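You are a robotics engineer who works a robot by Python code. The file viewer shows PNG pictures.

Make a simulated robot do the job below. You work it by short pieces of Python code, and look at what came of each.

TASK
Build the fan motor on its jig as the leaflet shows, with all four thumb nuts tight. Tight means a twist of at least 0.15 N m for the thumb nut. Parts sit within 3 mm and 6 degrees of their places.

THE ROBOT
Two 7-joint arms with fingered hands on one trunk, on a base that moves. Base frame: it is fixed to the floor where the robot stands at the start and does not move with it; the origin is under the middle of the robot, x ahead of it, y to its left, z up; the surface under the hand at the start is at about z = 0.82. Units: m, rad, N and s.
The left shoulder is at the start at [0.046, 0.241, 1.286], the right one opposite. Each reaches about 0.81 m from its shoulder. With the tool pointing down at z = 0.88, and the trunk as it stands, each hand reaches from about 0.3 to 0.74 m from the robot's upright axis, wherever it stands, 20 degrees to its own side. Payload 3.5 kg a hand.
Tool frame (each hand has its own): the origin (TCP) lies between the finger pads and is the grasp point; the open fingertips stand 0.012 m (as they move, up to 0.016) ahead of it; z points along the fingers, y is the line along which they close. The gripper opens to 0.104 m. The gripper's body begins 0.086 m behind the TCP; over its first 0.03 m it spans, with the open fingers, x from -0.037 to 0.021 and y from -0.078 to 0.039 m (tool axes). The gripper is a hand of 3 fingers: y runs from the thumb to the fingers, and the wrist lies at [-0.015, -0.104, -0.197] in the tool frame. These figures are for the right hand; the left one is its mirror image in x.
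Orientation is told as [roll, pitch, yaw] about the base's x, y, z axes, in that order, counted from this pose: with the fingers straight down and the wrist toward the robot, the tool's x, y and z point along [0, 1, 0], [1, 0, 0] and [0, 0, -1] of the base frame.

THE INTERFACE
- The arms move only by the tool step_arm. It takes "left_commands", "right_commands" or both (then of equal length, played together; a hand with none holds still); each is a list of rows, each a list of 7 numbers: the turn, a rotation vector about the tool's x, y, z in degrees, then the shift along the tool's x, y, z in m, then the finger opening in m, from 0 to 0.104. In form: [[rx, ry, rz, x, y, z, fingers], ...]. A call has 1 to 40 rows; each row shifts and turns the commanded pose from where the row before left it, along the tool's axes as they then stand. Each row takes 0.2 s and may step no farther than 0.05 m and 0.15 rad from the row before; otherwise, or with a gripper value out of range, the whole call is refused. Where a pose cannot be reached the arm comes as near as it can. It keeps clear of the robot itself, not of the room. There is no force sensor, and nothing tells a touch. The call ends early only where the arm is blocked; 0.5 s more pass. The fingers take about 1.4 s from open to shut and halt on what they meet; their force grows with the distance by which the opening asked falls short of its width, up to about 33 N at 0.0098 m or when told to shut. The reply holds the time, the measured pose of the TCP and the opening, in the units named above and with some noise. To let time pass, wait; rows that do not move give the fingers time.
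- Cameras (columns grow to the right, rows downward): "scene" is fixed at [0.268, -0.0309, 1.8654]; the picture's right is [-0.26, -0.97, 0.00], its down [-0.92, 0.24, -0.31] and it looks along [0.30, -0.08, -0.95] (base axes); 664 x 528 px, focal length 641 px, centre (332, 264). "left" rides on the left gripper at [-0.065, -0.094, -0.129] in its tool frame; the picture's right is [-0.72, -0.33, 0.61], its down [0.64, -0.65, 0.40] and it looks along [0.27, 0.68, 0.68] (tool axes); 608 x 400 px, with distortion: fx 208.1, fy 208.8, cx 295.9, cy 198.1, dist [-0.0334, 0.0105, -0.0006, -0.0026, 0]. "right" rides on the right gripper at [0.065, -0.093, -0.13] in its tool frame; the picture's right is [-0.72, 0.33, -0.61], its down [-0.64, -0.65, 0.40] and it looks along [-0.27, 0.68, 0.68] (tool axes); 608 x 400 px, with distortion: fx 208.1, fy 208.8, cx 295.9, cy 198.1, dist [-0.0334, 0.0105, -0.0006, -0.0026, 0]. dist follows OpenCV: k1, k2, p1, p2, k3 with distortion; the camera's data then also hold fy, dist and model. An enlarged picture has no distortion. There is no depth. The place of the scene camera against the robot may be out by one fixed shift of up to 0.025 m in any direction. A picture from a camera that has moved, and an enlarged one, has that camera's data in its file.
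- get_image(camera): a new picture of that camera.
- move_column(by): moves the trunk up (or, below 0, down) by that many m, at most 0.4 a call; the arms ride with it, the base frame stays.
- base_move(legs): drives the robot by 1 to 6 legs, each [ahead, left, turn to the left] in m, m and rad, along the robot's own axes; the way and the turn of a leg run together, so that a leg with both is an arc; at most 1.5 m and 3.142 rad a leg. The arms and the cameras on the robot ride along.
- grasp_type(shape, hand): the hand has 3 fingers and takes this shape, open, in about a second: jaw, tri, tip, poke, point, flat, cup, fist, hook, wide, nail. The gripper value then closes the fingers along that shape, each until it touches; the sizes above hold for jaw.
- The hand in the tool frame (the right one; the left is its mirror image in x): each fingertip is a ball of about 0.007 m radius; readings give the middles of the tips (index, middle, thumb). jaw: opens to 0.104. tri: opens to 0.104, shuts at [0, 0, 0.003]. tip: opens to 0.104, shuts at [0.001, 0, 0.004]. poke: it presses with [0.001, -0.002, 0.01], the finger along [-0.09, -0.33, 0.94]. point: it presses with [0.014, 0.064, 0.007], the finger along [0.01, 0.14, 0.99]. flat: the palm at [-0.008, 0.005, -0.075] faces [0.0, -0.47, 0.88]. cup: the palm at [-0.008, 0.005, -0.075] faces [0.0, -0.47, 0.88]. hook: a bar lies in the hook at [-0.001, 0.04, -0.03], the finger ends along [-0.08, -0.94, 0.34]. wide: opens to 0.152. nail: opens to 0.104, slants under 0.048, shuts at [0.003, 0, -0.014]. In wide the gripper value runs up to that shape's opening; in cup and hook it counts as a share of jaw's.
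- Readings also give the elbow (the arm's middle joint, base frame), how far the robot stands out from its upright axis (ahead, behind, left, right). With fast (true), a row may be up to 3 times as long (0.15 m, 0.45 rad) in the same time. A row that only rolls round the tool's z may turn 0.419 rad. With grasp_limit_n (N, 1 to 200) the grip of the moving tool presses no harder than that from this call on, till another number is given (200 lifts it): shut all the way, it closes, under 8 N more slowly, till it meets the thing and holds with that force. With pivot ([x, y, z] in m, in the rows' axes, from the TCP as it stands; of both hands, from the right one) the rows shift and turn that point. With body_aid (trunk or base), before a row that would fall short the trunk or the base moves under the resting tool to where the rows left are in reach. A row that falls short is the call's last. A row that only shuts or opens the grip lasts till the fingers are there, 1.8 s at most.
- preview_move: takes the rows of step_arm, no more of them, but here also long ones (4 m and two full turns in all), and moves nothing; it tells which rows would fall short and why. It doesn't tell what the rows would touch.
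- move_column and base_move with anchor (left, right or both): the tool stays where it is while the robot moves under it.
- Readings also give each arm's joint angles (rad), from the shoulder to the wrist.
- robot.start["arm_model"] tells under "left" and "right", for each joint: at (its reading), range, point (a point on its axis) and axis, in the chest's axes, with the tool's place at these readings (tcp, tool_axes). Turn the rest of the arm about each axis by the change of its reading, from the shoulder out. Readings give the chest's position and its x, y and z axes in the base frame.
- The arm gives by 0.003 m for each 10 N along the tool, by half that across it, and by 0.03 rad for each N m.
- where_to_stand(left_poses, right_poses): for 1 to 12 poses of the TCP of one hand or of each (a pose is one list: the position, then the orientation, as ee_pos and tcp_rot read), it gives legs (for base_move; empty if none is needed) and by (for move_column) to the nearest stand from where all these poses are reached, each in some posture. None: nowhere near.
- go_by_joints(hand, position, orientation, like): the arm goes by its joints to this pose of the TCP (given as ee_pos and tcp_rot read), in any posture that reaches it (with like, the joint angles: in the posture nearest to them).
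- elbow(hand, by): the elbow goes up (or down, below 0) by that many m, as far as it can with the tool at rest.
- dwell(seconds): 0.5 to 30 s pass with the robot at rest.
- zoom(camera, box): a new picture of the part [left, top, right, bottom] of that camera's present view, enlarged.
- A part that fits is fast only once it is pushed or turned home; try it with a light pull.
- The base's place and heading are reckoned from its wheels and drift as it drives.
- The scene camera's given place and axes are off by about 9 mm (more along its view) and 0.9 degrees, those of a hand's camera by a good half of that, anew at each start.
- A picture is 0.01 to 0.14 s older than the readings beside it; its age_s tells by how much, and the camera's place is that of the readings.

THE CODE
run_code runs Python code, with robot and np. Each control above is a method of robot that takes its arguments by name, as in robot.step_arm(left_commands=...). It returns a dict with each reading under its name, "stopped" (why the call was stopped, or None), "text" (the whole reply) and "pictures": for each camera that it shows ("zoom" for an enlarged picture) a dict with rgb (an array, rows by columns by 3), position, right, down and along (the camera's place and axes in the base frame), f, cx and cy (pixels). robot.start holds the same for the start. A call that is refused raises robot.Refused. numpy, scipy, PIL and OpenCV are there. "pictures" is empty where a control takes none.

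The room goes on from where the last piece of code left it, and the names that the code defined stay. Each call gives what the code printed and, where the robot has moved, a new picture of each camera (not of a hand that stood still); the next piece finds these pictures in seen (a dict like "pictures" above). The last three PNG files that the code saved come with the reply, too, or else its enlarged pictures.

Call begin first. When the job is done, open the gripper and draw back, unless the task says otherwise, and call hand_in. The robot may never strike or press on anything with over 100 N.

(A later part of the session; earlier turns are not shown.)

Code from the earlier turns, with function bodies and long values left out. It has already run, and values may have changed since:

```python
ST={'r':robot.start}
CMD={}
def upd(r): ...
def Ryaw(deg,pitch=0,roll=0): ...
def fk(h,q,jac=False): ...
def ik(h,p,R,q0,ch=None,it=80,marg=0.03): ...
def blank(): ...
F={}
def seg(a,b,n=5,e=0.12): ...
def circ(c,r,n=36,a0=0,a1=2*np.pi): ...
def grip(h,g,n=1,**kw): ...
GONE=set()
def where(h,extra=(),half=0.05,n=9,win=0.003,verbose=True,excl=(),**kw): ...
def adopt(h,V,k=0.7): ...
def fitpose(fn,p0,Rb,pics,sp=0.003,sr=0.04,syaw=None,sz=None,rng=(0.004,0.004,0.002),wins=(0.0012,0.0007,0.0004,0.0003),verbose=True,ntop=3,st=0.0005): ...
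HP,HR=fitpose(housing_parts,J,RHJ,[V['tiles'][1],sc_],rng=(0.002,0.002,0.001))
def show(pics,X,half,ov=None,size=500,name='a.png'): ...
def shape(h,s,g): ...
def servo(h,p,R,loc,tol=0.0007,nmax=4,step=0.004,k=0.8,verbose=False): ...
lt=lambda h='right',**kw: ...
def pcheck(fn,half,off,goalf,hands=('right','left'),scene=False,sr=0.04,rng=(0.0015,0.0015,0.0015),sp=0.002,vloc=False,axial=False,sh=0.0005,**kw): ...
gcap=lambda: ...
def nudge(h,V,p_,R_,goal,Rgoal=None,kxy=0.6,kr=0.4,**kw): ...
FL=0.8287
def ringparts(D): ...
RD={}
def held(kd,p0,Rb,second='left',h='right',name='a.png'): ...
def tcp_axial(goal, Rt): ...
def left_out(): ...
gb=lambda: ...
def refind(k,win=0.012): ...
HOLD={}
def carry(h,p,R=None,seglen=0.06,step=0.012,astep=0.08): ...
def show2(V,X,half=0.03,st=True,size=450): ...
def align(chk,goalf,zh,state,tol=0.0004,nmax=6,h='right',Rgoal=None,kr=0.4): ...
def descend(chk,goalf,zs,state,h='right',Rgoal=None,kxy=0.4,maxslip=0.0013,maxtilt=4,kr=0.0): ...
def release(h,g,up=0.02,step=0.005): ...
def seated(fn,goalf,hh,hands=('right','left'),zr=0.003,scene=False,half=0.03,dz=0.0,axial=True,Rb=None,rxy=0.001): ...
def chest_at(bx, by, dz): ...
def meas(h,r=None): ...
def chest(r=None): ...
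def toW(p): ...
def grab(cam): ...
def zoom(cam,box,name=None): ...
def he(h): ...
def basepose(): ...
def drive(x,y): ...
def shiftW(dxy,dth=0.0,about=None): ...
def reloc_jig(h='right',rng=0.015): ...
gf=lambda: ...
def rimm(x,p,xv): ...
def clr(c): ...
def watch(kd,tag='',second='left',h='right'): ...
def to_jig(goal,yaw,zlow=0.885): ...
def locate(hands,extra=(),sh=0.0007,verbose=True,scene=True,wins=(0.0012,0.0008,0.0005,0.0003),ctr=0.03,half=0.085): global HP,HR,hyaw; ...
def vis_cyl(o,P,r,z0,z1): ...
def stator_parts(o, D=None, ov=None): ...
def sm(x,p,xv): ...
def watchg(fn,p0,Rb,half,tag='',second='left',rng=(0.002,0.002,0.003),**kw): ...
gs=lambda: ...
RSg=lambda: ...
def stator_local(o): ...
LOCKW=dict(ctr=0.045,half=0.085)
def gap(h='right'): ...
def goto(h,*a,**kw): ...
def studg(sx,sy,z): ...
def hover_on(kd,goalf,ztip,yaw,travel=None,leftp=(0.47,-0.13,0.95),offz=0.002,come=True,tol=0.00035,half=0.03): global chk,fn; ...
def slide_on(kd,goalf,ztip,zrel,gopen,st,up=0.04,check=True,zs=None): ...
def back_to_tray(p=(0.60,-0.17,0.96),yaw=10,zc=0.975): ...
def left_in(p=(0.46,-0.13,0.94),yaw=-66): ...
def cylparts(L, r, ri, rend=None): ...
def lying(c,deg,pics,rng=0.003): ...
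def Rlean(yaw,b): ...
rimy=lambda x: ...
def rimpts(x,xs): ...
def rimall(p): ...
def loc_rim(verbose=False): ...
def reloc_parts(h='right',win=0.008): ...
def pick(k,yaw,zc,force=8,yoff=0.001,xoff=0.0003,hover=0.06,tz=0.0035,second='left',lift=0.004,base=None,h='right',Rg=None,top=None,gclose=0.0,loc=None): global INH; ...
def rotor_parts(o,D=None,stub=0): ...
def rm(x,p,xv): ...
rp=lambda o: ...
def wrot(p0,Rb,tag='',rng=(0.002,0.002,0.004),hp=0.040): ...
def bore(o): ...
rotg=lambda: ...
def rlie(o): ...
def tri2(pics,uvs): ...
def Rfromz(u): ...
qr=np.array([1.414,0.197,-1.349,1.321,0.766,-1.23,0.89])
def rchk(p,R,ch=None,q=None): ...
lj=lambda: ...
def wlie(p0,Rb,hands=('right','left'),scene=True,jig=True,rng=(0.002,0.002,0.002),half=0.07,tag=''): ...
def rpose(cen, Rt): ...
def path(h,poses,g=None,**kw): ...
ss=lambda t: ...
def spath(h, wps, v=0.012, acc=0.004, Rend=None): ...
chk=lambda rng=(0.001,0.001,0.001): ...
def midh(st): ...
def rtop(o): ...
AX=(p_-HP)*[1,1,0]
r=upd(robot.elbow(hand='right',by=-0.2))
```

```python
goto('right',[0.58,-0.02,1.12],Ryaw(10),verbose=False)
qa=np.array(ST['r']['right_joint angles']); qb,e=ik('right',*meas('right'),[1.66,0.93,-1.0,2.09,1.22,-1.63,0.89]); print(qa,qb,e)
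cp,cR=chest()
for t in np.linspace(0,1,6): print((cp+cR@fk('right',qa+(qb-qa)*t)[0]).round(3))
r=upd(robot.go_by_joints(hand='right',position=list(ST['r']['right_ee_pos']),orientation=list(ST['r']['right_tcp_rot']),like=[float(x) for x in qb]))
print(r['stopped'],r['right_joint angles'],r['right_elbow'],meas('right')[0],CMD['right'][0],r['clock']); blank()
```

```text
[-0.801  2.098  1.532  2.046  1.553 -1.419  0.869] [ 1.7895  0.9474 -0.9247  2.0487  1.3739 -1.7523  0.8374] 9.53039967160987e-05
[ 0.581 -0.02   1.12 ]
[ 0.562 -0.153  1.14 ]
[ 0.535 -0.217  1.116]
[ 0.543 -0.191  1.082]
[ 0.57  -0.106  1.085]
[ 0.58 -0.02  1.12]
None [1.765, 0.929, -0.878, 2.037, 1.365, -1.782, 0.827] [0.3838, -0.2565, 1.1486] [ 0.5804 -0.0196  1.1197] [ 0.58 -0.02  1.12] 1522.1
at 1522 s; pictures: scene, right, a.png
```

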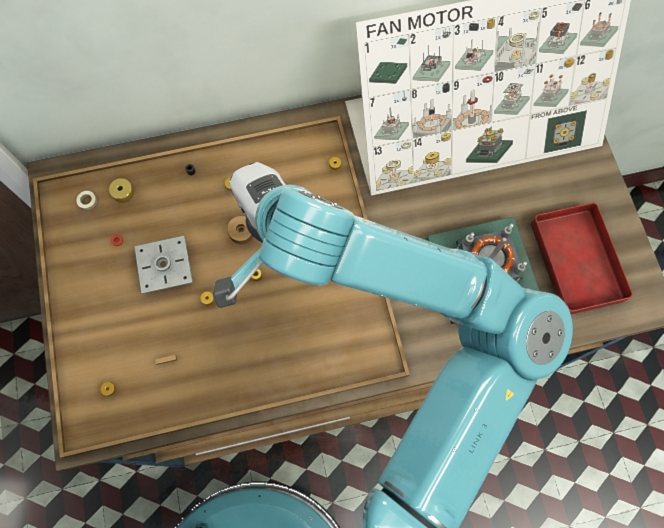

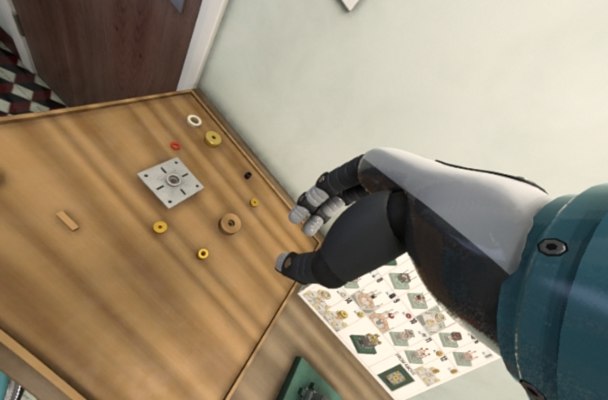

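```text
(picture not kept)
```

```python
goto('right',[0.72,0.04,0.97],Ryaw(5),verbose=False); print(ST['r']['right_joint angles'],ST['r']['right_elbow'])
goto('left',[0.62,0.31,0.95],Ryaw(-48),verbose=False)
r=goto('right',[0.80,0.07,0.91],Ryaw(0)); print(ST['r']['right_joint angles'],ST['r']['right_elbow'])
V=where('right'); adopt('right',V,1.0)
V,p_,R_=pick('sleeve',0,0.0095,force=7,yoff=0.0022,xoff=0.0,gclose=0.003,lift=0.005,hover=0.045)
```

```text
[1.543, 0.627, -1.131, 1.627, 0.923, -1.44, 0.81] [0.4404, -0.1815, 1.0845]
right at [0.8007 0.0706 0.9108] err mm [0.7 0.6 0.8] rot err deg [ 0.29 -0.23  0.25] grip 0.0278 t 1526.9
[1.522, 0.344, -1.176, 1.112, 0.805, -1.239, 0.738] [0.469, -0.1009, 1.0753]
loc 7 [ 0.02 -0.01 -0.13] [-1.3 -0.9  0.7] res [0.03 0.29 0.12 0.23 0.07 0.04 0.1 ]
right true [0.7996 0.0701 0.9105] true-cmd mm [-0.4  0.1  0.5] deg [ 0.31 -0.32  0.08]
  servo err [-0.1  0.  -1.1] rot 0.47
  servo err [-0.4 -1.1 -0.1] rot 0.32
  servo err [-0.1  0.   0.1] rot 0.22
  servo err [-0.3  0.6  0.1] rot 0.28
grip 0.0064 [[0.0089, 0.0105, 0.0034], [-0.0081, 0.0097, 0.004], [-0.0001, -0.0109, 0.0026]]
lifted 0.0065 [[0.0089, 0.0105, 0.0034], [-0.0081, 0.0097, 0.004], [0.0008, -0.0112, 0.0031]]
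score 1.86 [(28, 38), (12, 40)]
held [-1.7  2.9  1.2] tilt [2.  0.3] in hand [ 1.4 -0.4 10.4] grip 0.0071
at 1540 s; pictures: scene, right, left, a.png
```

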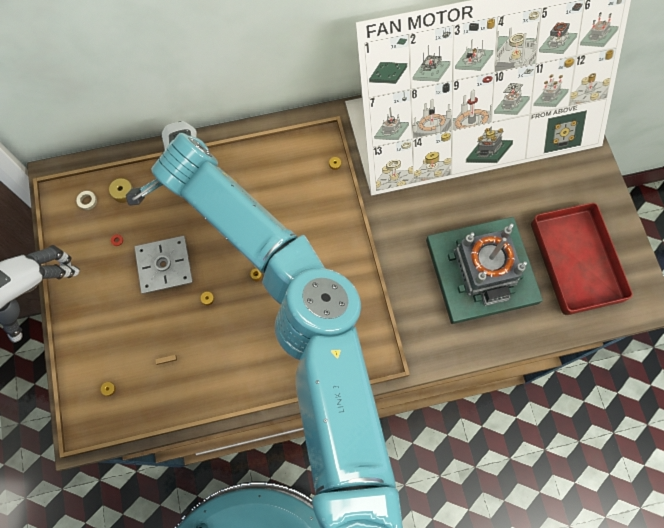

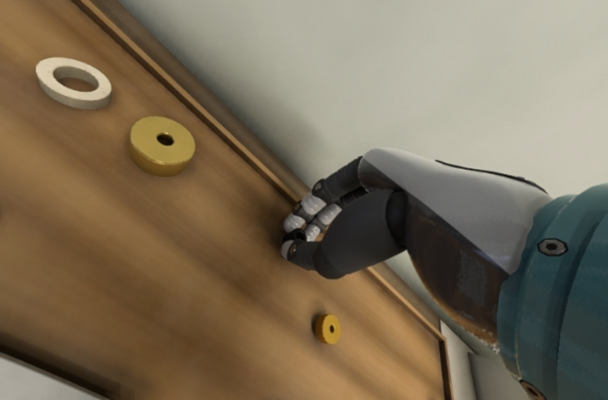

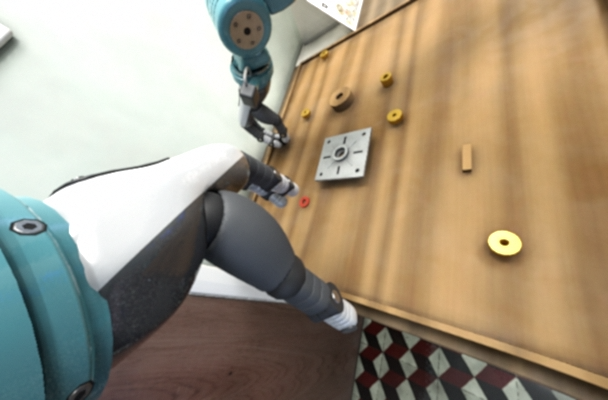

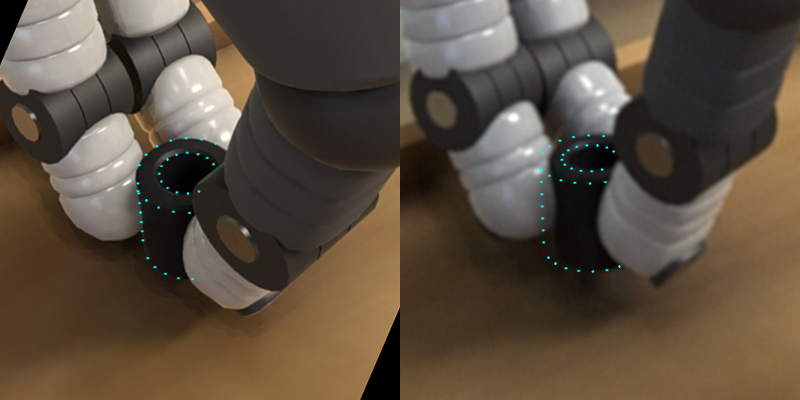

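```python
INH=(np.array([0.0003,0.0016,0.0125]),CMD['right'][1].T@np.eye(3)); HOLD['right']=0.0193
def left_in(p=(0.47,-0.04,0.985),yaw=-68):
    goto('left',[0.48,0.16,0.985],Ryaw(-66),step=0.04,verbose=False); goto('left',p,Ryaw(yaw),step=0.04,verbose=False)
def left_out(p=(0.55,0.40,0.96),yaw=-55):
    goto('left',[0.48,0.2,0.985],Ryaw(-66),step=0.04,verbose=False); goto('left',p,Ryaw(yaw),step=0.04,verbose=False)
def to_jig(goal,yaw,zlow=0.885,v=0.018):
    c=CMD['right'][0].copy(); z=max(c[2],zlow); pt,Rt=tcp_axial(goal,Ryaw(yaw))
    path('right',spath('right',[[c[0],c[1],z]],v=0.008))
    path('right',spath('right',[[0.64,-0.13,z],[0.57,-0.24,pt[2]],pt],v=v,Rend=Rt))
slg=lambda: HP+AX+[0,0,0.0485]
to_jig(slg()+[0,0,0.0793+0.016],-1.5)
left_in()
fn=ringparts(RD['sleeve'])
Vs=locate(['right','left'],[],sh=0.0002,**LOCKW)
chk=lambda rng=(0.001,0.001,0.001): pcheck(fn,0.03,[0,0,0.0],slg,axial=True,rng=rng,sr=0.025,sh=0.0002)
st=chk((0.002,0.002,0.002)); print(INH[0]*1000,ST['r']['right_elbow'])
show2(st[0],slg()+[0,0,0.09],0.03,st=False,size=500)
```

```text
housing [ 0.34 -0.52] 88.53 [(186, 224), (153, 182), (193, 226)]  right true-cmd [ 1.   1.1 -1. ] left true-cmd [ 0.   0.8 -1.7]
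  part-goal [ 0.73  1.53 94.49] tilt [ 1.3 -2.3]  slip [ 0.5 -0.2 -0.3] sc 3.11 H [ 0.3 -0.5] 88.5 t-c [ 1.   1.  -1.1]
[ 0.8117  1.4133 12.2202] [0.1531, -0.3282, 1.1596]
at 1554 s; pictures: scene, right, left, a.png
```

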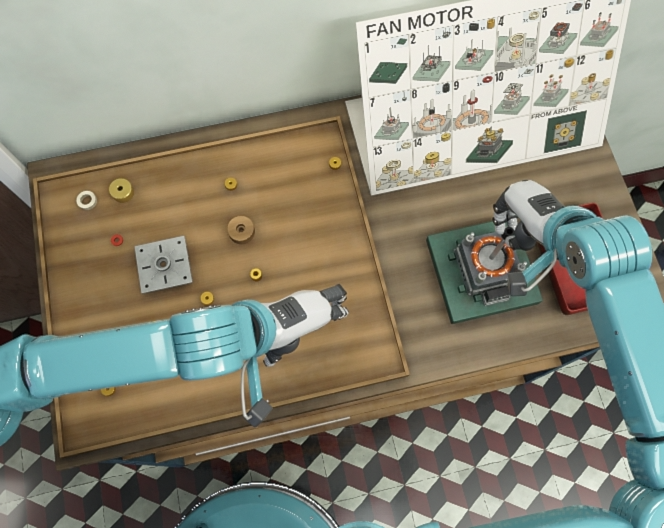

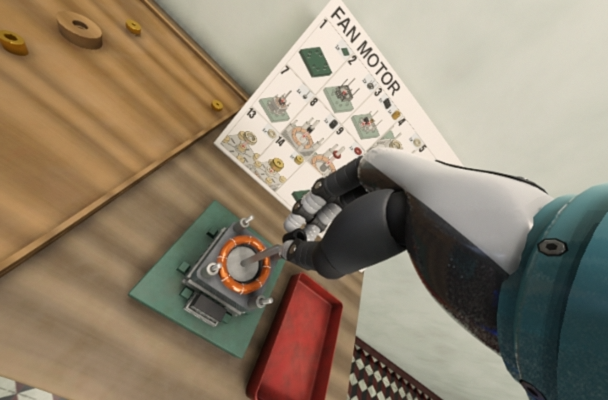

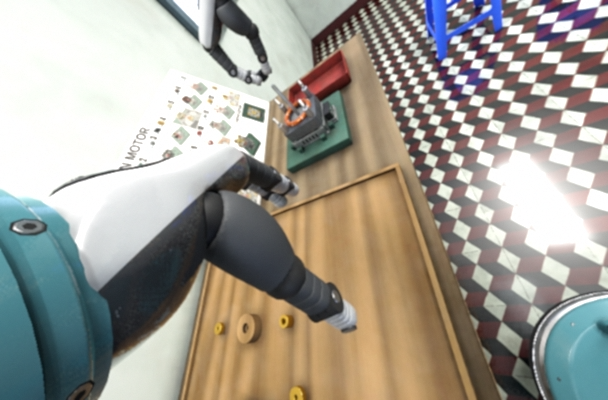

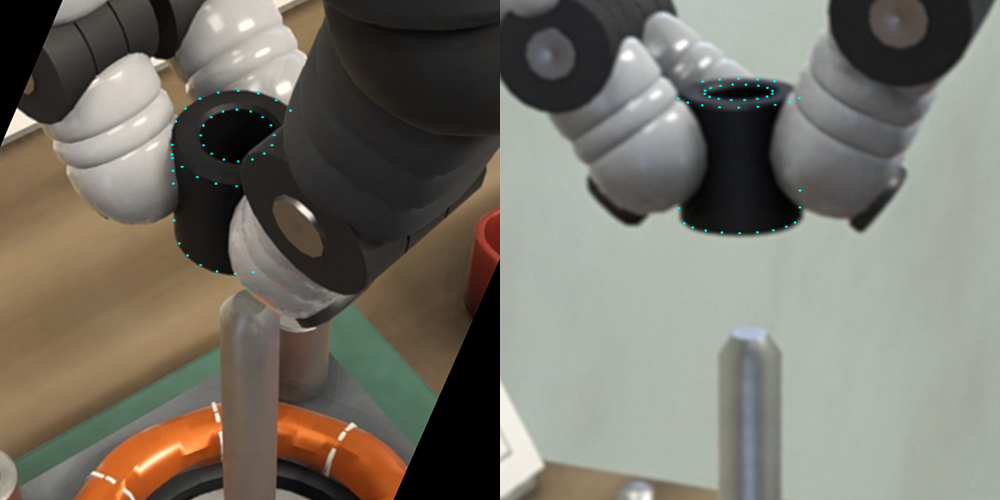

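```python
nudge('right',*st,slg()+[0,0,0.0793+0.006],kxy=0.8,kr=0.6,step=0.005); st=chk()
st=align(chk,slg,0.0793+0.002,st,tol=0.0004,nmax=4)
st,ok=descend(chk,slg,[0.0785,0.0765,0.074,0.070,0.064,0.055,0.043,0.03,0.019,0.012],st,maxtilt=5)
show2(st[0],st[1]+[0,0,0.005],0.035,st=False,size=500); print(ok)
```

```text
part-goal [-0.98  0.29 85.21] tilt [ 0.9 -1.7]  slip [ 0.1 -0.2 -0.1] sc 3.20 H [ 0.3 -0.5] 88.6 t-c [ 0.   0.9 -1.3]
  part-goal [-0.04 -0.   81.4 ] tilt [ 1. -1.]  slip [ 0.2 -0.3 -0.3] sc 2.99 H [ 0.3 -0.5] 88.5 t-c [ 0.6  0.6 -1.5]
  part-goal [ 1.26  0.21 78.4 ] tilt [ 1.9 -0.4]  slip [-0.1  0.1  0.5] sc 2.99 H [ 0.3 -0.5] 88.5 t-c [ 1.8  0.9 -1. ]
  part-goal [ 0.61 -0.08 76.65] tilt [2.2 0.2]  slip [-0.2 -0.1  0.3] sc 2.94 H [ 0.3 -0.5] 88.5 t-c [ 1.7  0.8 -0.6]
  part-goal [ 0.19  0.01 74.03] tilt [2.2 0.2]  slip [-0.2 -0.  -0. ] sc 3.00 H [ 0.3 -0.5] 88.5 t-c [ 1.6  1.1 -0.6]
  part-goal [-0.77  0.62 69.72] tilt [2.4 0.3]  slip [-0.  -0.1 -0. ] sc 3.10 H [ 0.4 -0.5] 88.6 t-c [ 0.8  1.7 -1. ]
  part-goal [ 0.56 -0.05 64.39] tilt [1.8 0.4]  slip [-0.2  0.3  0.4] sc 2.77 H [ 0.4 -0.5] 88.6 t-c [ 1.5  1.6 -0.2]
  part-goal [ 0.43 -0.1  53.85] tilt [1.3 0.1]  slip [-0.  -0.   0.1] sc 1.95 H [ 0.3 -0.5] 88.5 t-c [ 1.5  1.5 -1.2]
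  part-goal [-0.37  0.42 43.51] tilt [1.4 0. ]  slip [ 0.1 -0.1 -0.2] sc 1.73 H [ 0.4 -0.5] 88.6 t-c [ 1.1  1.9 -0.9]
  part-goal [-0.28 -0.72 30.55] tilt [1.5 0.2]  slip [-0.3  0.3  0.5] sc 1.71 H [ 0.3 -0.5] 88.5 t-c [0.7 1.2 0.1]
  part-goal [ 0.55  0.04 19.38] tilt [0.6 0.2]  slip [ 0.2 -0.1 -0.3] sc 1.50 H [ 0.3 -0.5] 88.5 t-c [1.5 1.5 0.2]
  part-goal [ 0.28  0.13 12.1 ] tilt [ 0.4 -0.3]  slip [ 0.1 -0.1 -0.2] sc 1.54 H [ 0.3 -0.5] 88.5 t-c [1.6 1.5 0.1]
True
at 1572 s; pictures: scene, right, a.png
```

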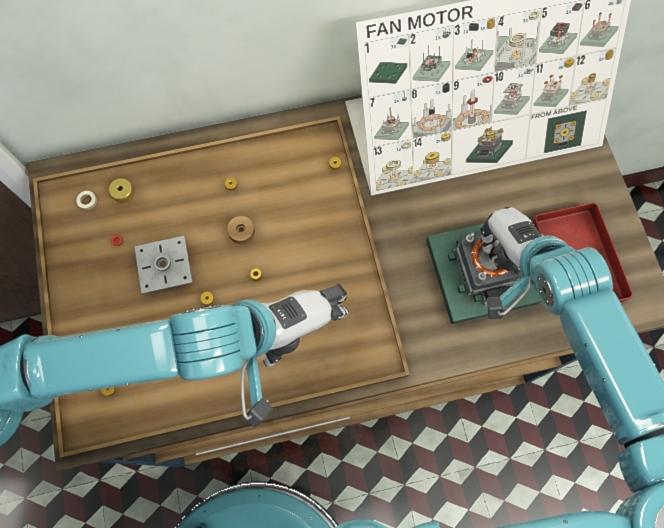

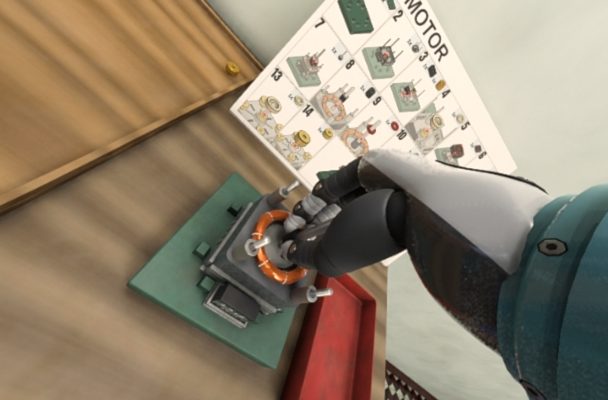

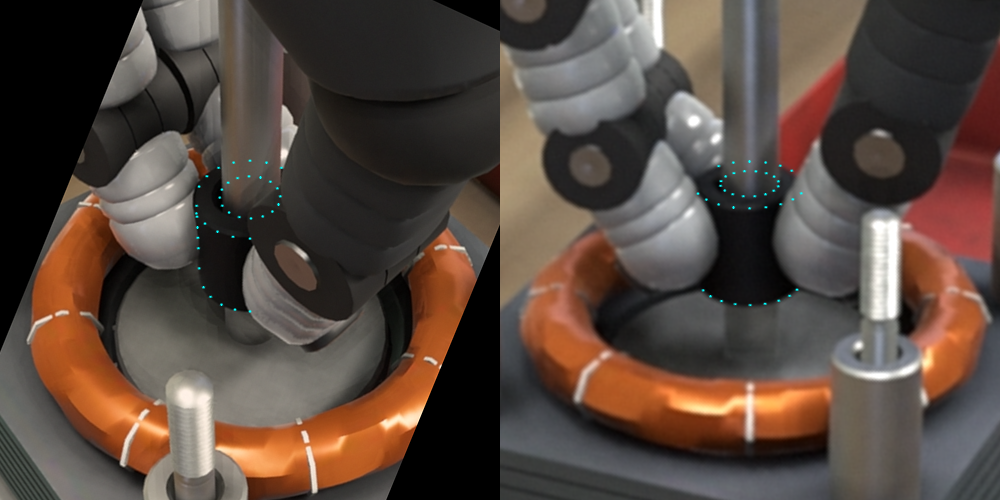

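```python
goto('right',CMD['right'][0]-[0,0,0.003],step=0.003,verbose=False)
release('right',0.018,0.012,step=0.006); grip('right',0.03,2)
goto('right',CMD['right'][0]+[0,0,0.075],step=0.012,verbose=False)
st=seated(fn,slg,0.008,zr=0.003,scene=True); show2(st[0],slg()+[0,0,0.012],0.035,st=False)
def shaft(hands=('right','left')):
    global AX
    Vs=locate(list(hands),[(rotg()+[0,0,0.05],0.05)],verbose=False,sh=0.0002,**LOCKW); pics=[Vs[k]['tiles'][1] for k in list(hands)+['scene']]
    def fs(o):
        a=np.arctan2(o[1],o[0]); n=np.array([-np.sin(a),np.cos(a),0]); return [seg(s*0.0039*n+[0,0,shaft.z0],s*0.0039*n+[0,0,0.073],14,0.0) for s in (-1,1)]+[circ([0,0,0.0793],0.0022,8)]
    p_,R_=fitpose(fs,rotg(),np.eye(3),pics,rng=(0.002,0.002,0.002),syaw=1e-4,sr=0.02,verbose=False)
    tip=p_+0.0793*R_[:,2]; print('shaft tip - HP',((tip-HP)*1000).round(2),'tilt',np.degrees(R_[:2,2]).round(2),'sc %.2f'%fitpose.s); return tip,p_,R_,pics
shaft.z0=0.025; ov0=fitpose.ov; tip,*_=shaft()
```

```text
seated [-0.29 -0.57  0.17] tilt [1.  0.2] sc 1.84 H [ 0.3 -0.5] 88.5
shaft tip - HP [  0.23   0.47 127.64] tilt [-0.34  0.36] sc 2.18
at 1579 s; pictures: scene, right, a.png
```

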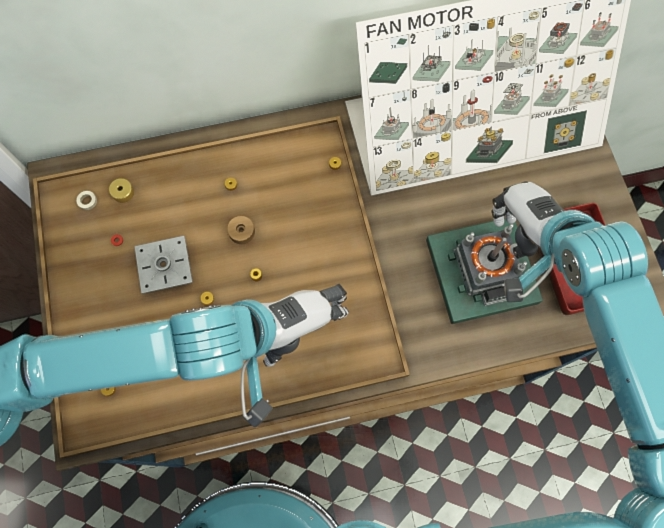

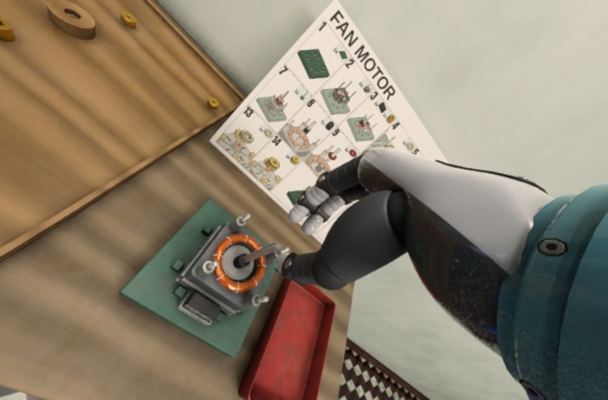

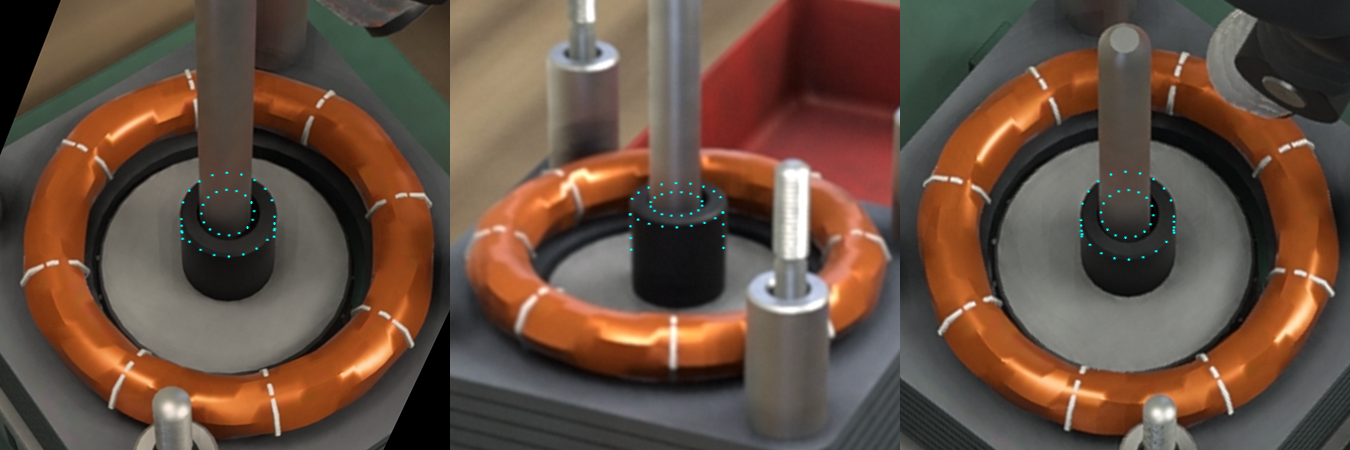

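```python
def back_to_tray(p=(0.64,-0.10,0.96),yaw=5,zc=0.998,lp=(0.55,0.40,0.96),lyaw=-55):
    c=CMD['right'][0]; goto('right',[c[0],c[1],max(zc,c[2])],step=0.012,verbose=False)
    left_out(lp,lyaw); goto('right',[0.60,-0.2,max(zc,c[2])],Ryaw(yaw),verbose=False); goto('right',p,verbose=False)
back_to_tray(lp=(0.62,0.47,0.93),lyaw=-62)
shape('right','nail',0.031)
Rg=Ryaw(5); B=np.array([F['red'][0],F['red'][1],FL]); T=np.array(ST['r']['right_fingertips']); mid=(T[0]+T[2])/2; print(mid)
NO=np.array([0.0022,0.0,-0.005]); Pg=B-Rg@NO
goto('right',[Pg[0],Pg[1],0.93],Rg,verbose=False); print(ST['r']['right_joint angles'],ST['r']['right_elbow'])
V=where('right'); adopt('right',V,1.0)
goto('right',Pg+[0,0,0.03],step=0.015,verbose=False)
V=servo('right',Pg+[0,0,0.008],Rg,lt(),tol=0.0006,k=0.7)
VL=where('left',[B],half=0.05); VR=where('right',[B],half=0.05,verbose=False)
pt,Rt=VR['true']; T=np.array(ST['r']['right_fingertips']); pts=np.vstack([T[[0,2]]@Rt.T+pt,(T[[0,2]]*[1,1,0]+[0,0,-0.005])@Rt.T+pt,circ(B+[0,0,0.0032],0.01,16)[0]])
show([VR['tiles'][0],VL['tiles'][0]],B+[0,0,0.012],0.04,lambda u:pts,size=650)
```

```text
nail 0.0315 [[0.0022, 0.0237, -0.0136], [-0.0093, -0.0037, -0.0478], [0.0019, -0.0229, -0.0145]]
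[ 0.0021  0.0004 -0.014 ]
[1.557, 0.096, -1.237, 1.218, 0.735, -1.412, 0.963] [0.4792, -0.0257, 1.0782]
loc 7 [ 0.02 -0.01 -0.12] [-1.1 -0.6  0.6] res [0.06 0.05 0.35 0.12 0.04 0.03 0.29]
right true [0.7365 0.2208 0.9327] true-cmd mm [-1.2 -0.2  2.7] deg [ 0.05 -0.05 -0.2 ]
  servo err [ 0.4 -1.  -1.3] rot 0.35
  servo err [ 0.6  0.1 -0.2] rot 0.19
  servo err [-0.4  0.2 -0.3] rot 0.23
loc 6 [-0.04  0.02 -0.04] [-0.4 -0.3 -0.2] res [0.62 0.01 0.02 0.03 0.03 0.03]
left true [0.6204 0.4693 0.929 ] true-cmd mm [ 0.4 -0.7 -1. ] deg [-0.25 -0.09 -0.1 ]
at 1601 s; pictures: scene, right, left, a.png
```

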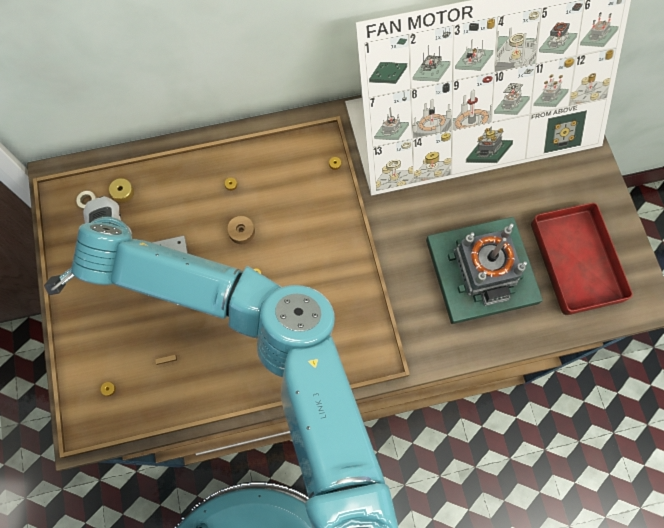

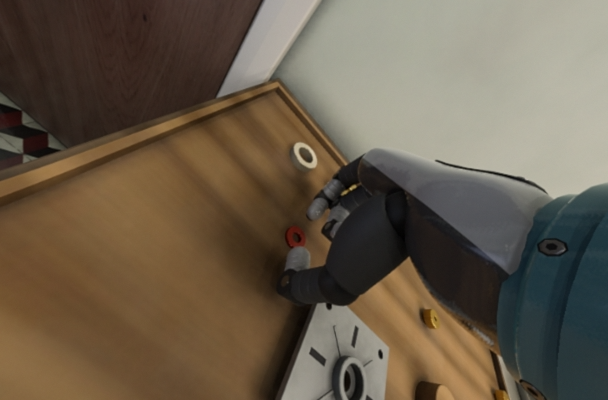

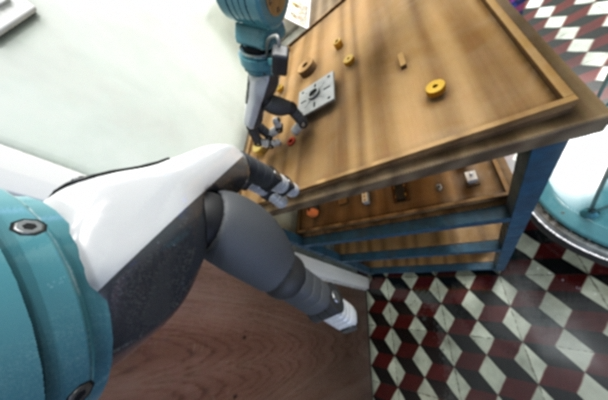

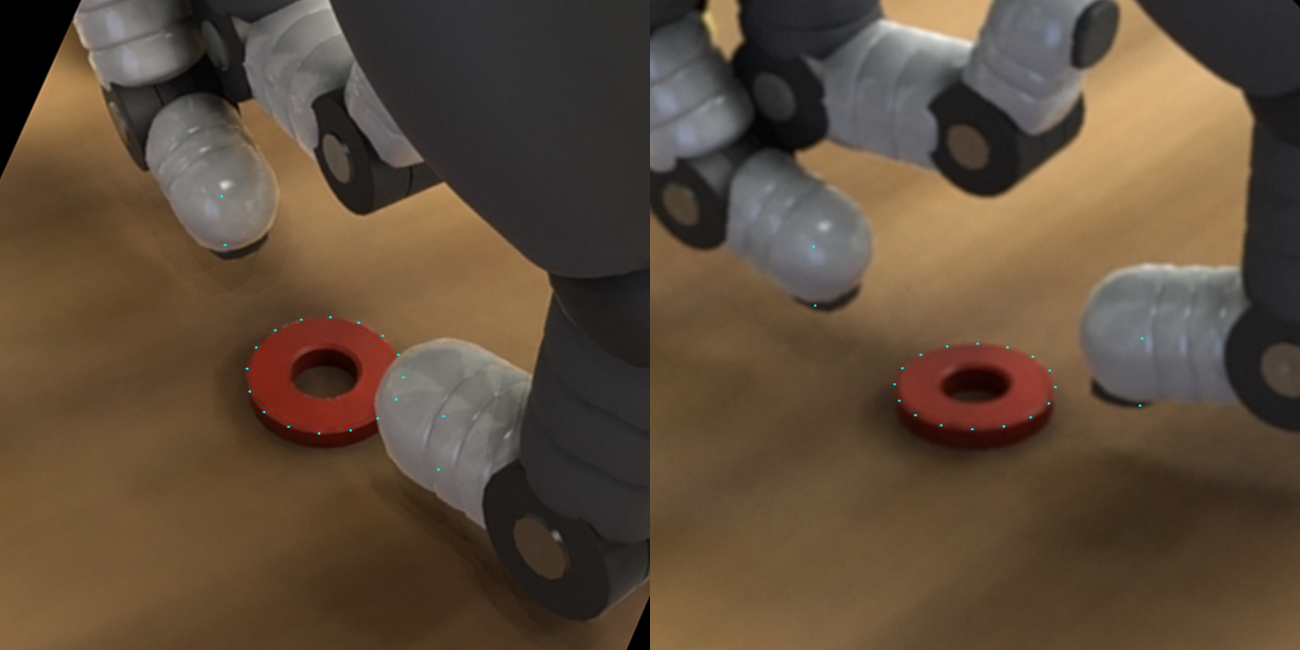

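```python
goto('right',Pg+[0,0,0.002],step=0.003,verbose=False)
V=lt()(); print((V['true'][0]-Pg)*1000); adopt('right',V,0.6)
goto('right',Pg+[0,0,-0.0008],step=0.002,verbose=False)
GONE.add('red'); print(ST['r']['right_fingertips'])
grip('right',0.0,2,grasp_limit_n=5); upd(robot.dwell(seconds=0.7)); print('grip',ST['r']['right_grip_width'],ST['r']['right_fingertips'])
goto('right',Pg+[0,0,0.008],step=0.008,verbose=False); upd(robot.dwell(seconds=1.5)); print('lifted',ST['r']['right_grip_width'],ST['r']['right_fingertips'])
V,p_,R_=held('red',B+[0,0,0.008],np.eye(3))
```

```text
[-0.4328  0.4059  1.6453]
[[0.0022, 0.0237, -0.0136], [-0.0093, -0.0037, -0.0478], [0.0019, -0.0229, -0.0145]]
grip 0.0123 [[0.0034, 0.0139, -0.0128], [-0.0092, -0.0035, -0.0565], [0.0026, -0.0159, -0.014]]
lifted 0.0119 [[0.0034, 0.0139, -0.0128], [-0.0092, -0.0035, -0.0565], [0.0026, -0.0159, -0.014]]
score 2.20 [(30, 32), (32, 40)]
held [-1.7  0.4 -1. ] tilt [-1.3  1.5] in hand [ 2.5 -1.3 -5.2] grip 0.0119
at 1609 s; pictures: scene, right, a.png
```

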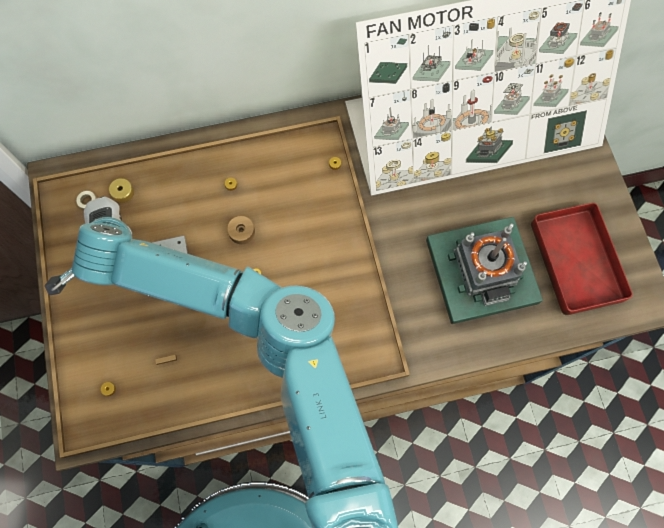

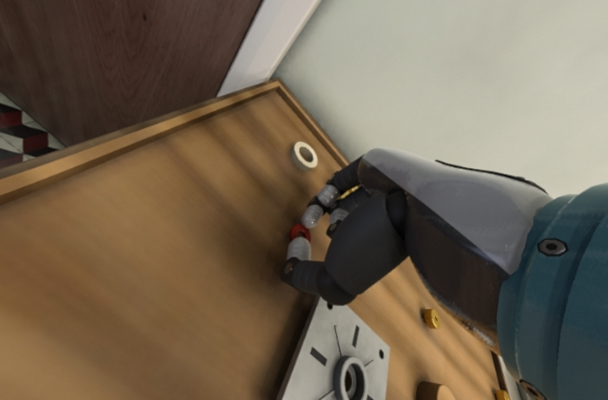

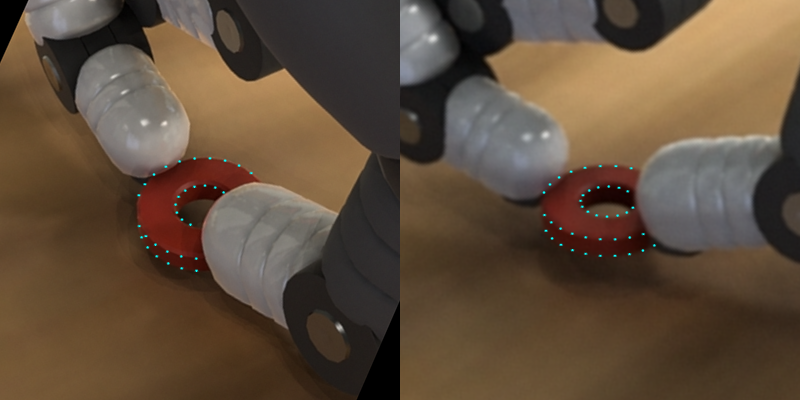

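```python
HOLD['right']=0.026
for k in range(2):
    goto('right',Pg+[0,-0.008,0.006],step=0.012,verbose=False); goto('right',Pg+[0,0,0.008],step=0.012,verbose=False)
upd(robot.dwell(seconds=3))
old=INH; V,p_,R_=held('red',p_,R_)
if np.abs(INH[0]-old[0]).max()<0.0008:
    wg=lambda: HP+AX*[1,0.7,0]+[0,0,0.0638]
    to_jig(wg()+[0,0,0.064+0.014],-1.5,zlow=0.875)
    left_in()
    fn=ringparts(RD['red'])
    chk=lambda rng=(0.001,0.001,0.001): pcheck(fn,0.03,[0,0,0.0],wg,axial=True,rng=rng,sr=0.05,sh=0.0002)
    st=chk((0.002,0.002,0.002)); print(INH[0]*1000)
    show2(st[0],wg()+[0,0,0.075],0.03,st=False,size=500)
```

```text
score 2.30 [(25, 28), (33, 36)]
held [ 0.8 -1.1  1.3] tilt [0.5 3.5] in hand [ 1.7 -1.3 -5.1] grip 0.0113
at 1615 s; pictures: scene, a.png
```

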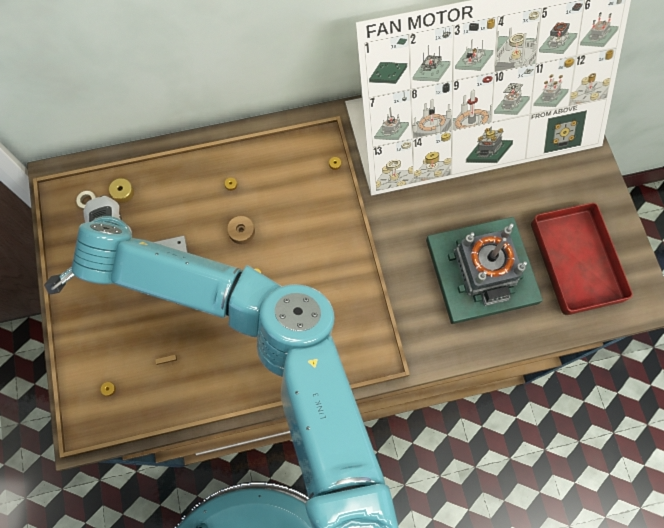

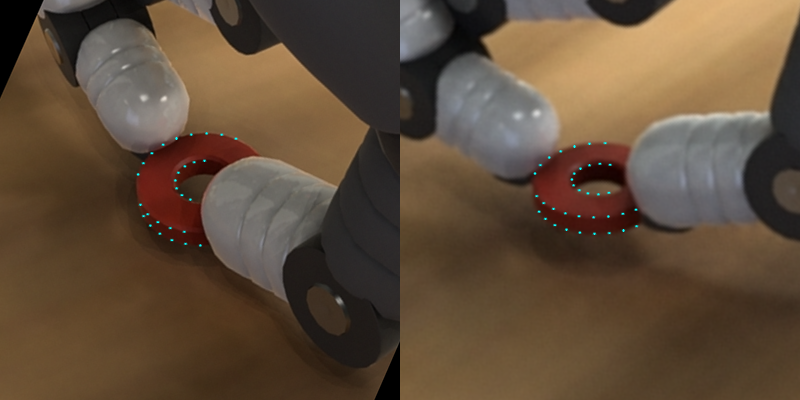

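```python
for i in range(3):
    goto('right',Pg+[0,-0.008,0.006],step=0.012,verbose=False); goto('right',Pg+[0,0,0.008],step=0.012,verbose=False)
    upd(robot.dwell(seconds=2)); V,p_,R_=held('red',p_,R_); print(ST['r']['right_fingertips'])
```

```text
score 2.32 [(24, 27), (36, 37)]
held [-1.   0.  -0.4] tilt [0.6 3.6] in hand [ 1.7 -1.2 -4.9] grip 0.0113
[[0.0028, 0.0127, -0.0139], [-0.0089, -0.003, -0.0564], [0.0026, -0.0159, -0.014]]
score 2.17 [(28, 34), (36, 42)]
held [0.5 0.7 0.1] tilt [0.4 3.6] in hand [ 1.7 -1.2 -5. ] grip 0.0113
[[0.0028, 0.0127, -0.0139], [-0.0089, -0.003, -0.0564], [0.0026, -0.0159, -0.014]]
score 2.22 [(26, 30), (34, 40)]
held [ 0.   0.2 -0.1] tilt [0.7 3.7] in hand [ 1.7 -1.3 -5. ] grip 0.0113
[[0.0028, 0.0127, -0.0139], [-0.0089, -0.003, -0.0564], [0.0026, -0.0159, -0.014]]
at 1628 s; pictures: scene, a.png
```

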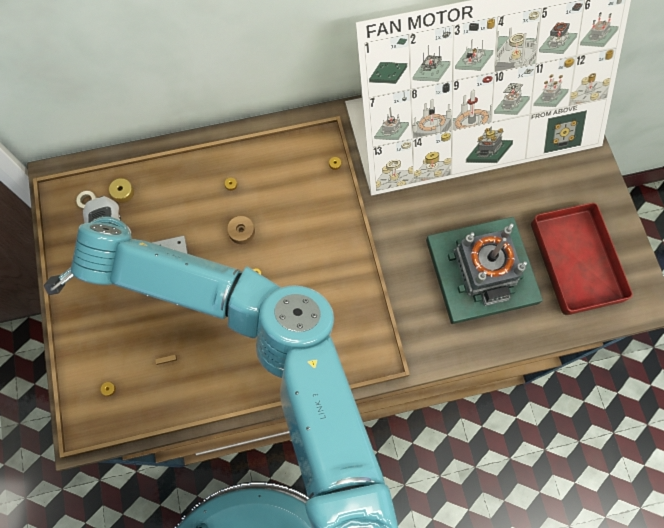

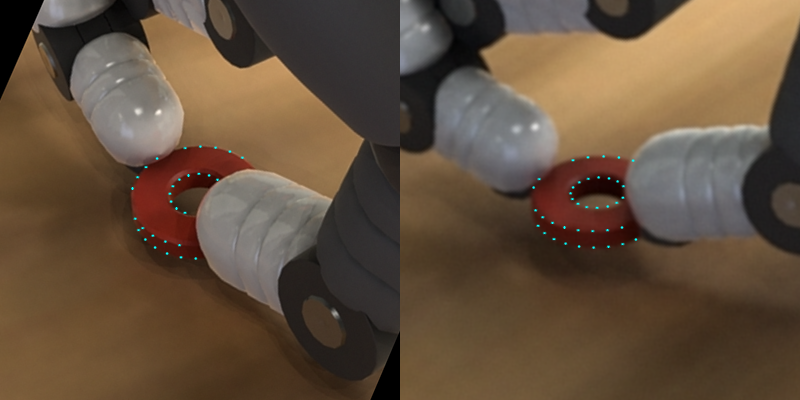

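```python
wg=lambda: HP+AX*[1,0.7,0]+[0,0,0.0638]
to_jig(wg()+[0,0,0.064+0.014],-1.5,zlow=0.872)
left_in()
fn=ringparts(RD['red'])
chk=lambda rng=(0.001,0.001,0.001): pcheck(fn,0.03,[0,0,0.0],wg,axial=True,rng=rng,sr=0.05,sh=0.0002)
st=chk((0.002,0.002,0.002)); print(INH[0]*1000)
show2(st[0],wg()+[0,0,0.075],0.03,st=False,size=500)
```

```text
part-goal [ 3.08  1.76 78.19] tilt [-0.6  3.2]  slip [-0.2  0.1  0.2] sc 3.08 H [ 0.3 -0.5] 88.5 t-c [2.9 1.9 0.4]
[ 1.5616 -1.1388 -4.791 ]
at 1643 s; pictures: scene, right, left, a.png
```

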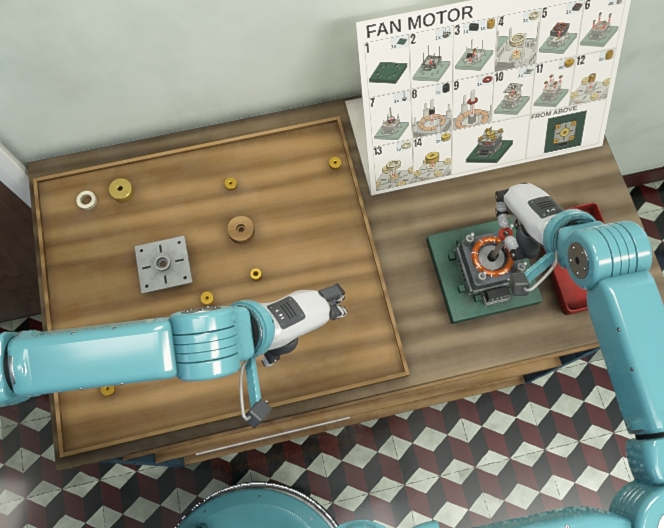

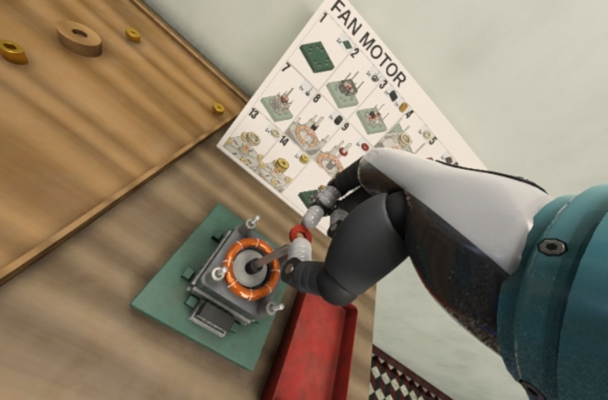

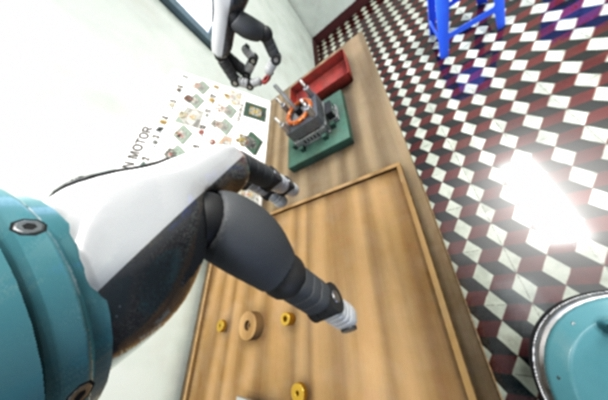

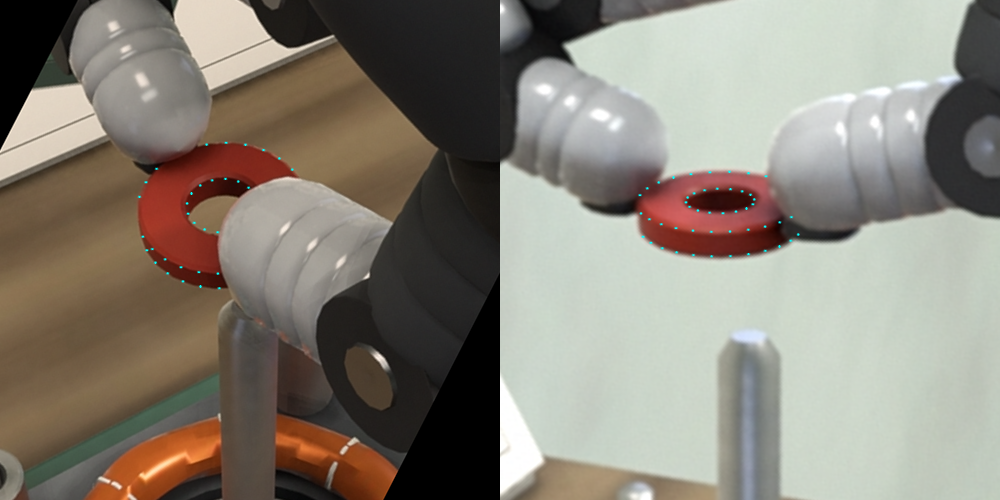

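```python
nudge('right',*st,wg()+[0,0,0.064+0.006],kxy=0.8,kr=0.6,step=0.005); st=chk()
st=align(chk,wg,0.064+0.002,st,tol=0.00035,nmax=5)
st,ok=descend(chk,wg,[0.063,0.0615,0.060,0.058,0.055,0.051,0.047],st,maxtilt=9,kxy=0.5)
show2(st[0],st[1]+[0,0,0.005],0.03,st=False,size=500); print(ok)
```

```text
part-goal [ 0.8   0.35 70.4 ] tilt [-0.   1.4]  slip [ 0.1 -0.2 -0.2] sc 2.98 H [ 0.3 -0.5] 88.5 t-c [3.3 1.8 0.6]
  part-goal [-0.55 -0.82 65.55] tilt [0.5 1.2]  slip [-0.1 -0.1  0. ] sc 3.09 H [ 0.3 -0.5] 88.5 t-c [2.5 0.9 0.2]
  part-goal [-0.56 -0.63 65.65] tilt [0.3 0.6]  slip [-0.   0.1  0.1] sc 3.06 H [ 0.3 -0.5] 88.5 t-c [ 2.   0.6 -0. ]
  part-goal [-0.32  0.51 66.71] tilt [0.2 0.2]  slip [ 0.1 -0.  -0.2] sc 2.79 H [ 0.3 -0.5] 88.5 t-c [2.  1.3 0.5]
  part-goal [ 0.92  0.12 65.68] tilt [-0.4 -0.5]  slip [-0.1  0.1  0.2] sc 2.93 H [ 0.3 -0.6] 88.5 t-c [3.  1.3 0.4]
  part-goal [-0.43  0.54 65.79] tilt [-0.1 -0.1]  slip [ 0.2 -0.2 -0.3] sc 2.86 H [ 0.3 -0.5] 88.5 t-c [ 2.4  1.7 -0.2]
  part-goal [-0.35  0.42 63.66] tilt [-0.1  0.1]  slip [-0.   0.1  0.1] sc 3.08 H [ 0.3 -0.5] 88.5 t-c [2.2 1.8 0.5]
  part-goal [ 0.04 -0.45 61.23] tilt [-0.5 -0.1]  slip [-0.1  0.1  0.2] sc 2.83 H [ 0.3 -0.5] 88.5 t-c [2.3 1.3 0.4]
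  part-goal [ 0.2  -0.69 59.71] tilt [-0.2  0.2]  slip [-0.1  0.2  0.2] sc 2.75 H [ 0.3 -0.5] 88.5 t-c [2.3 0.9 0.3]
  part-goal [ 0.35  0.59 58.41] tilt [-0.5  0.3]  slip [ 0.2 -0.1 -0.2] sc 2.60 H [ 0.3 -0.5] 88.5 t-c [2.7 1.7 0.5]
  part-goal [ 0.03 -0.14 54.25] tilt [-0.5 -0.2]  slip [-0.1 -0.1  0.1] sc 2.13 H [ 0.3 -0.5] 88.5 t-c [ 2.6  1.4 -0.1]
  part-goal [ 0.34 -0.27 51.7 ] tilt [-1.  -0.1]  slip [-0.2  0.4  0.4] sc 1.98 H [ 0.3 -0.5] 88.5 t-c [2.5 1.4 1. ]
  part-goal [-0.08 -0.21 47.05] tilt [ 0.2 -0.4]  slip [ 0.2 -0.4 -0.3] sc 1.80 H [ 0.3 -0.5] 88.5 t-c [2.7 1.1 0.7]
True
at 1657 s; pictures: scene, right, a.png
```

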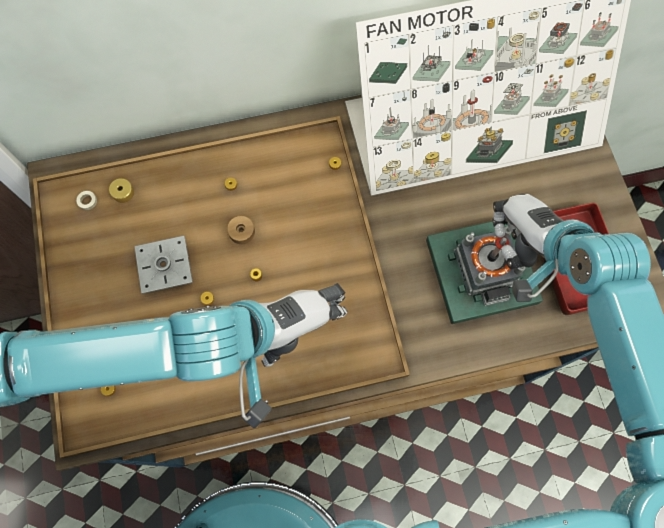

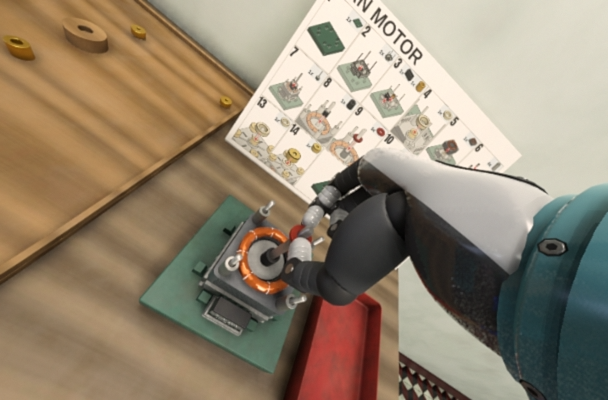

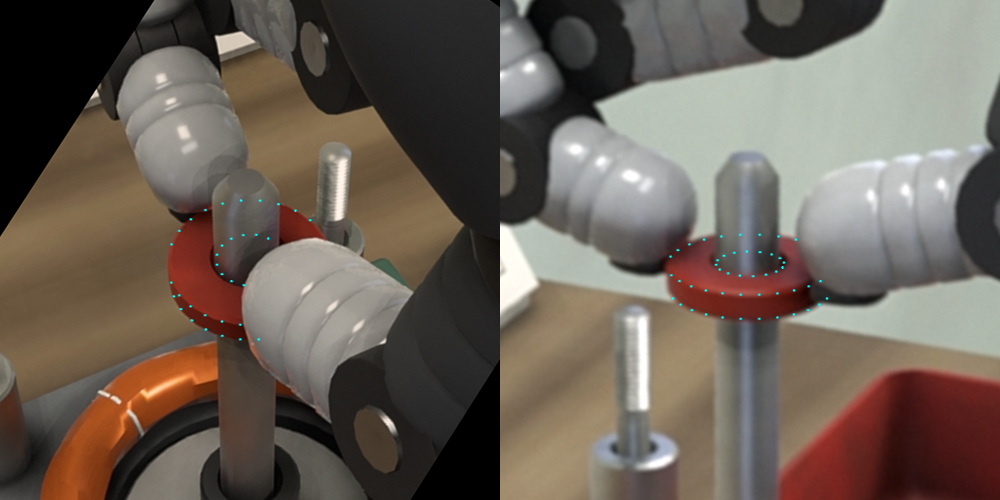

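```python
goto('right',CMD['right'][0]-[0,0,0.003],step=0.003,verbose=False)
release('right',0.028,0.045,step=0.008)
st=seated(fn,wg,0.002,zr=0.003,scene=True); show2(st[0],wg()+[0,0,0.002],0.035,st=False)
shaft.z0=0.03; tip,*_=shaft()
```

```text
seated [0.25 0.02 1.47] tilt [-0.  -0.3] sc 2.18 H [ 0.3 -0.6] 88.5
shaft tip - HP [  0.26   0.54 127.8 ] tilt [0.09 0.02] sc 2.07
at 1662 s; pictures: scene, right, a.png
```

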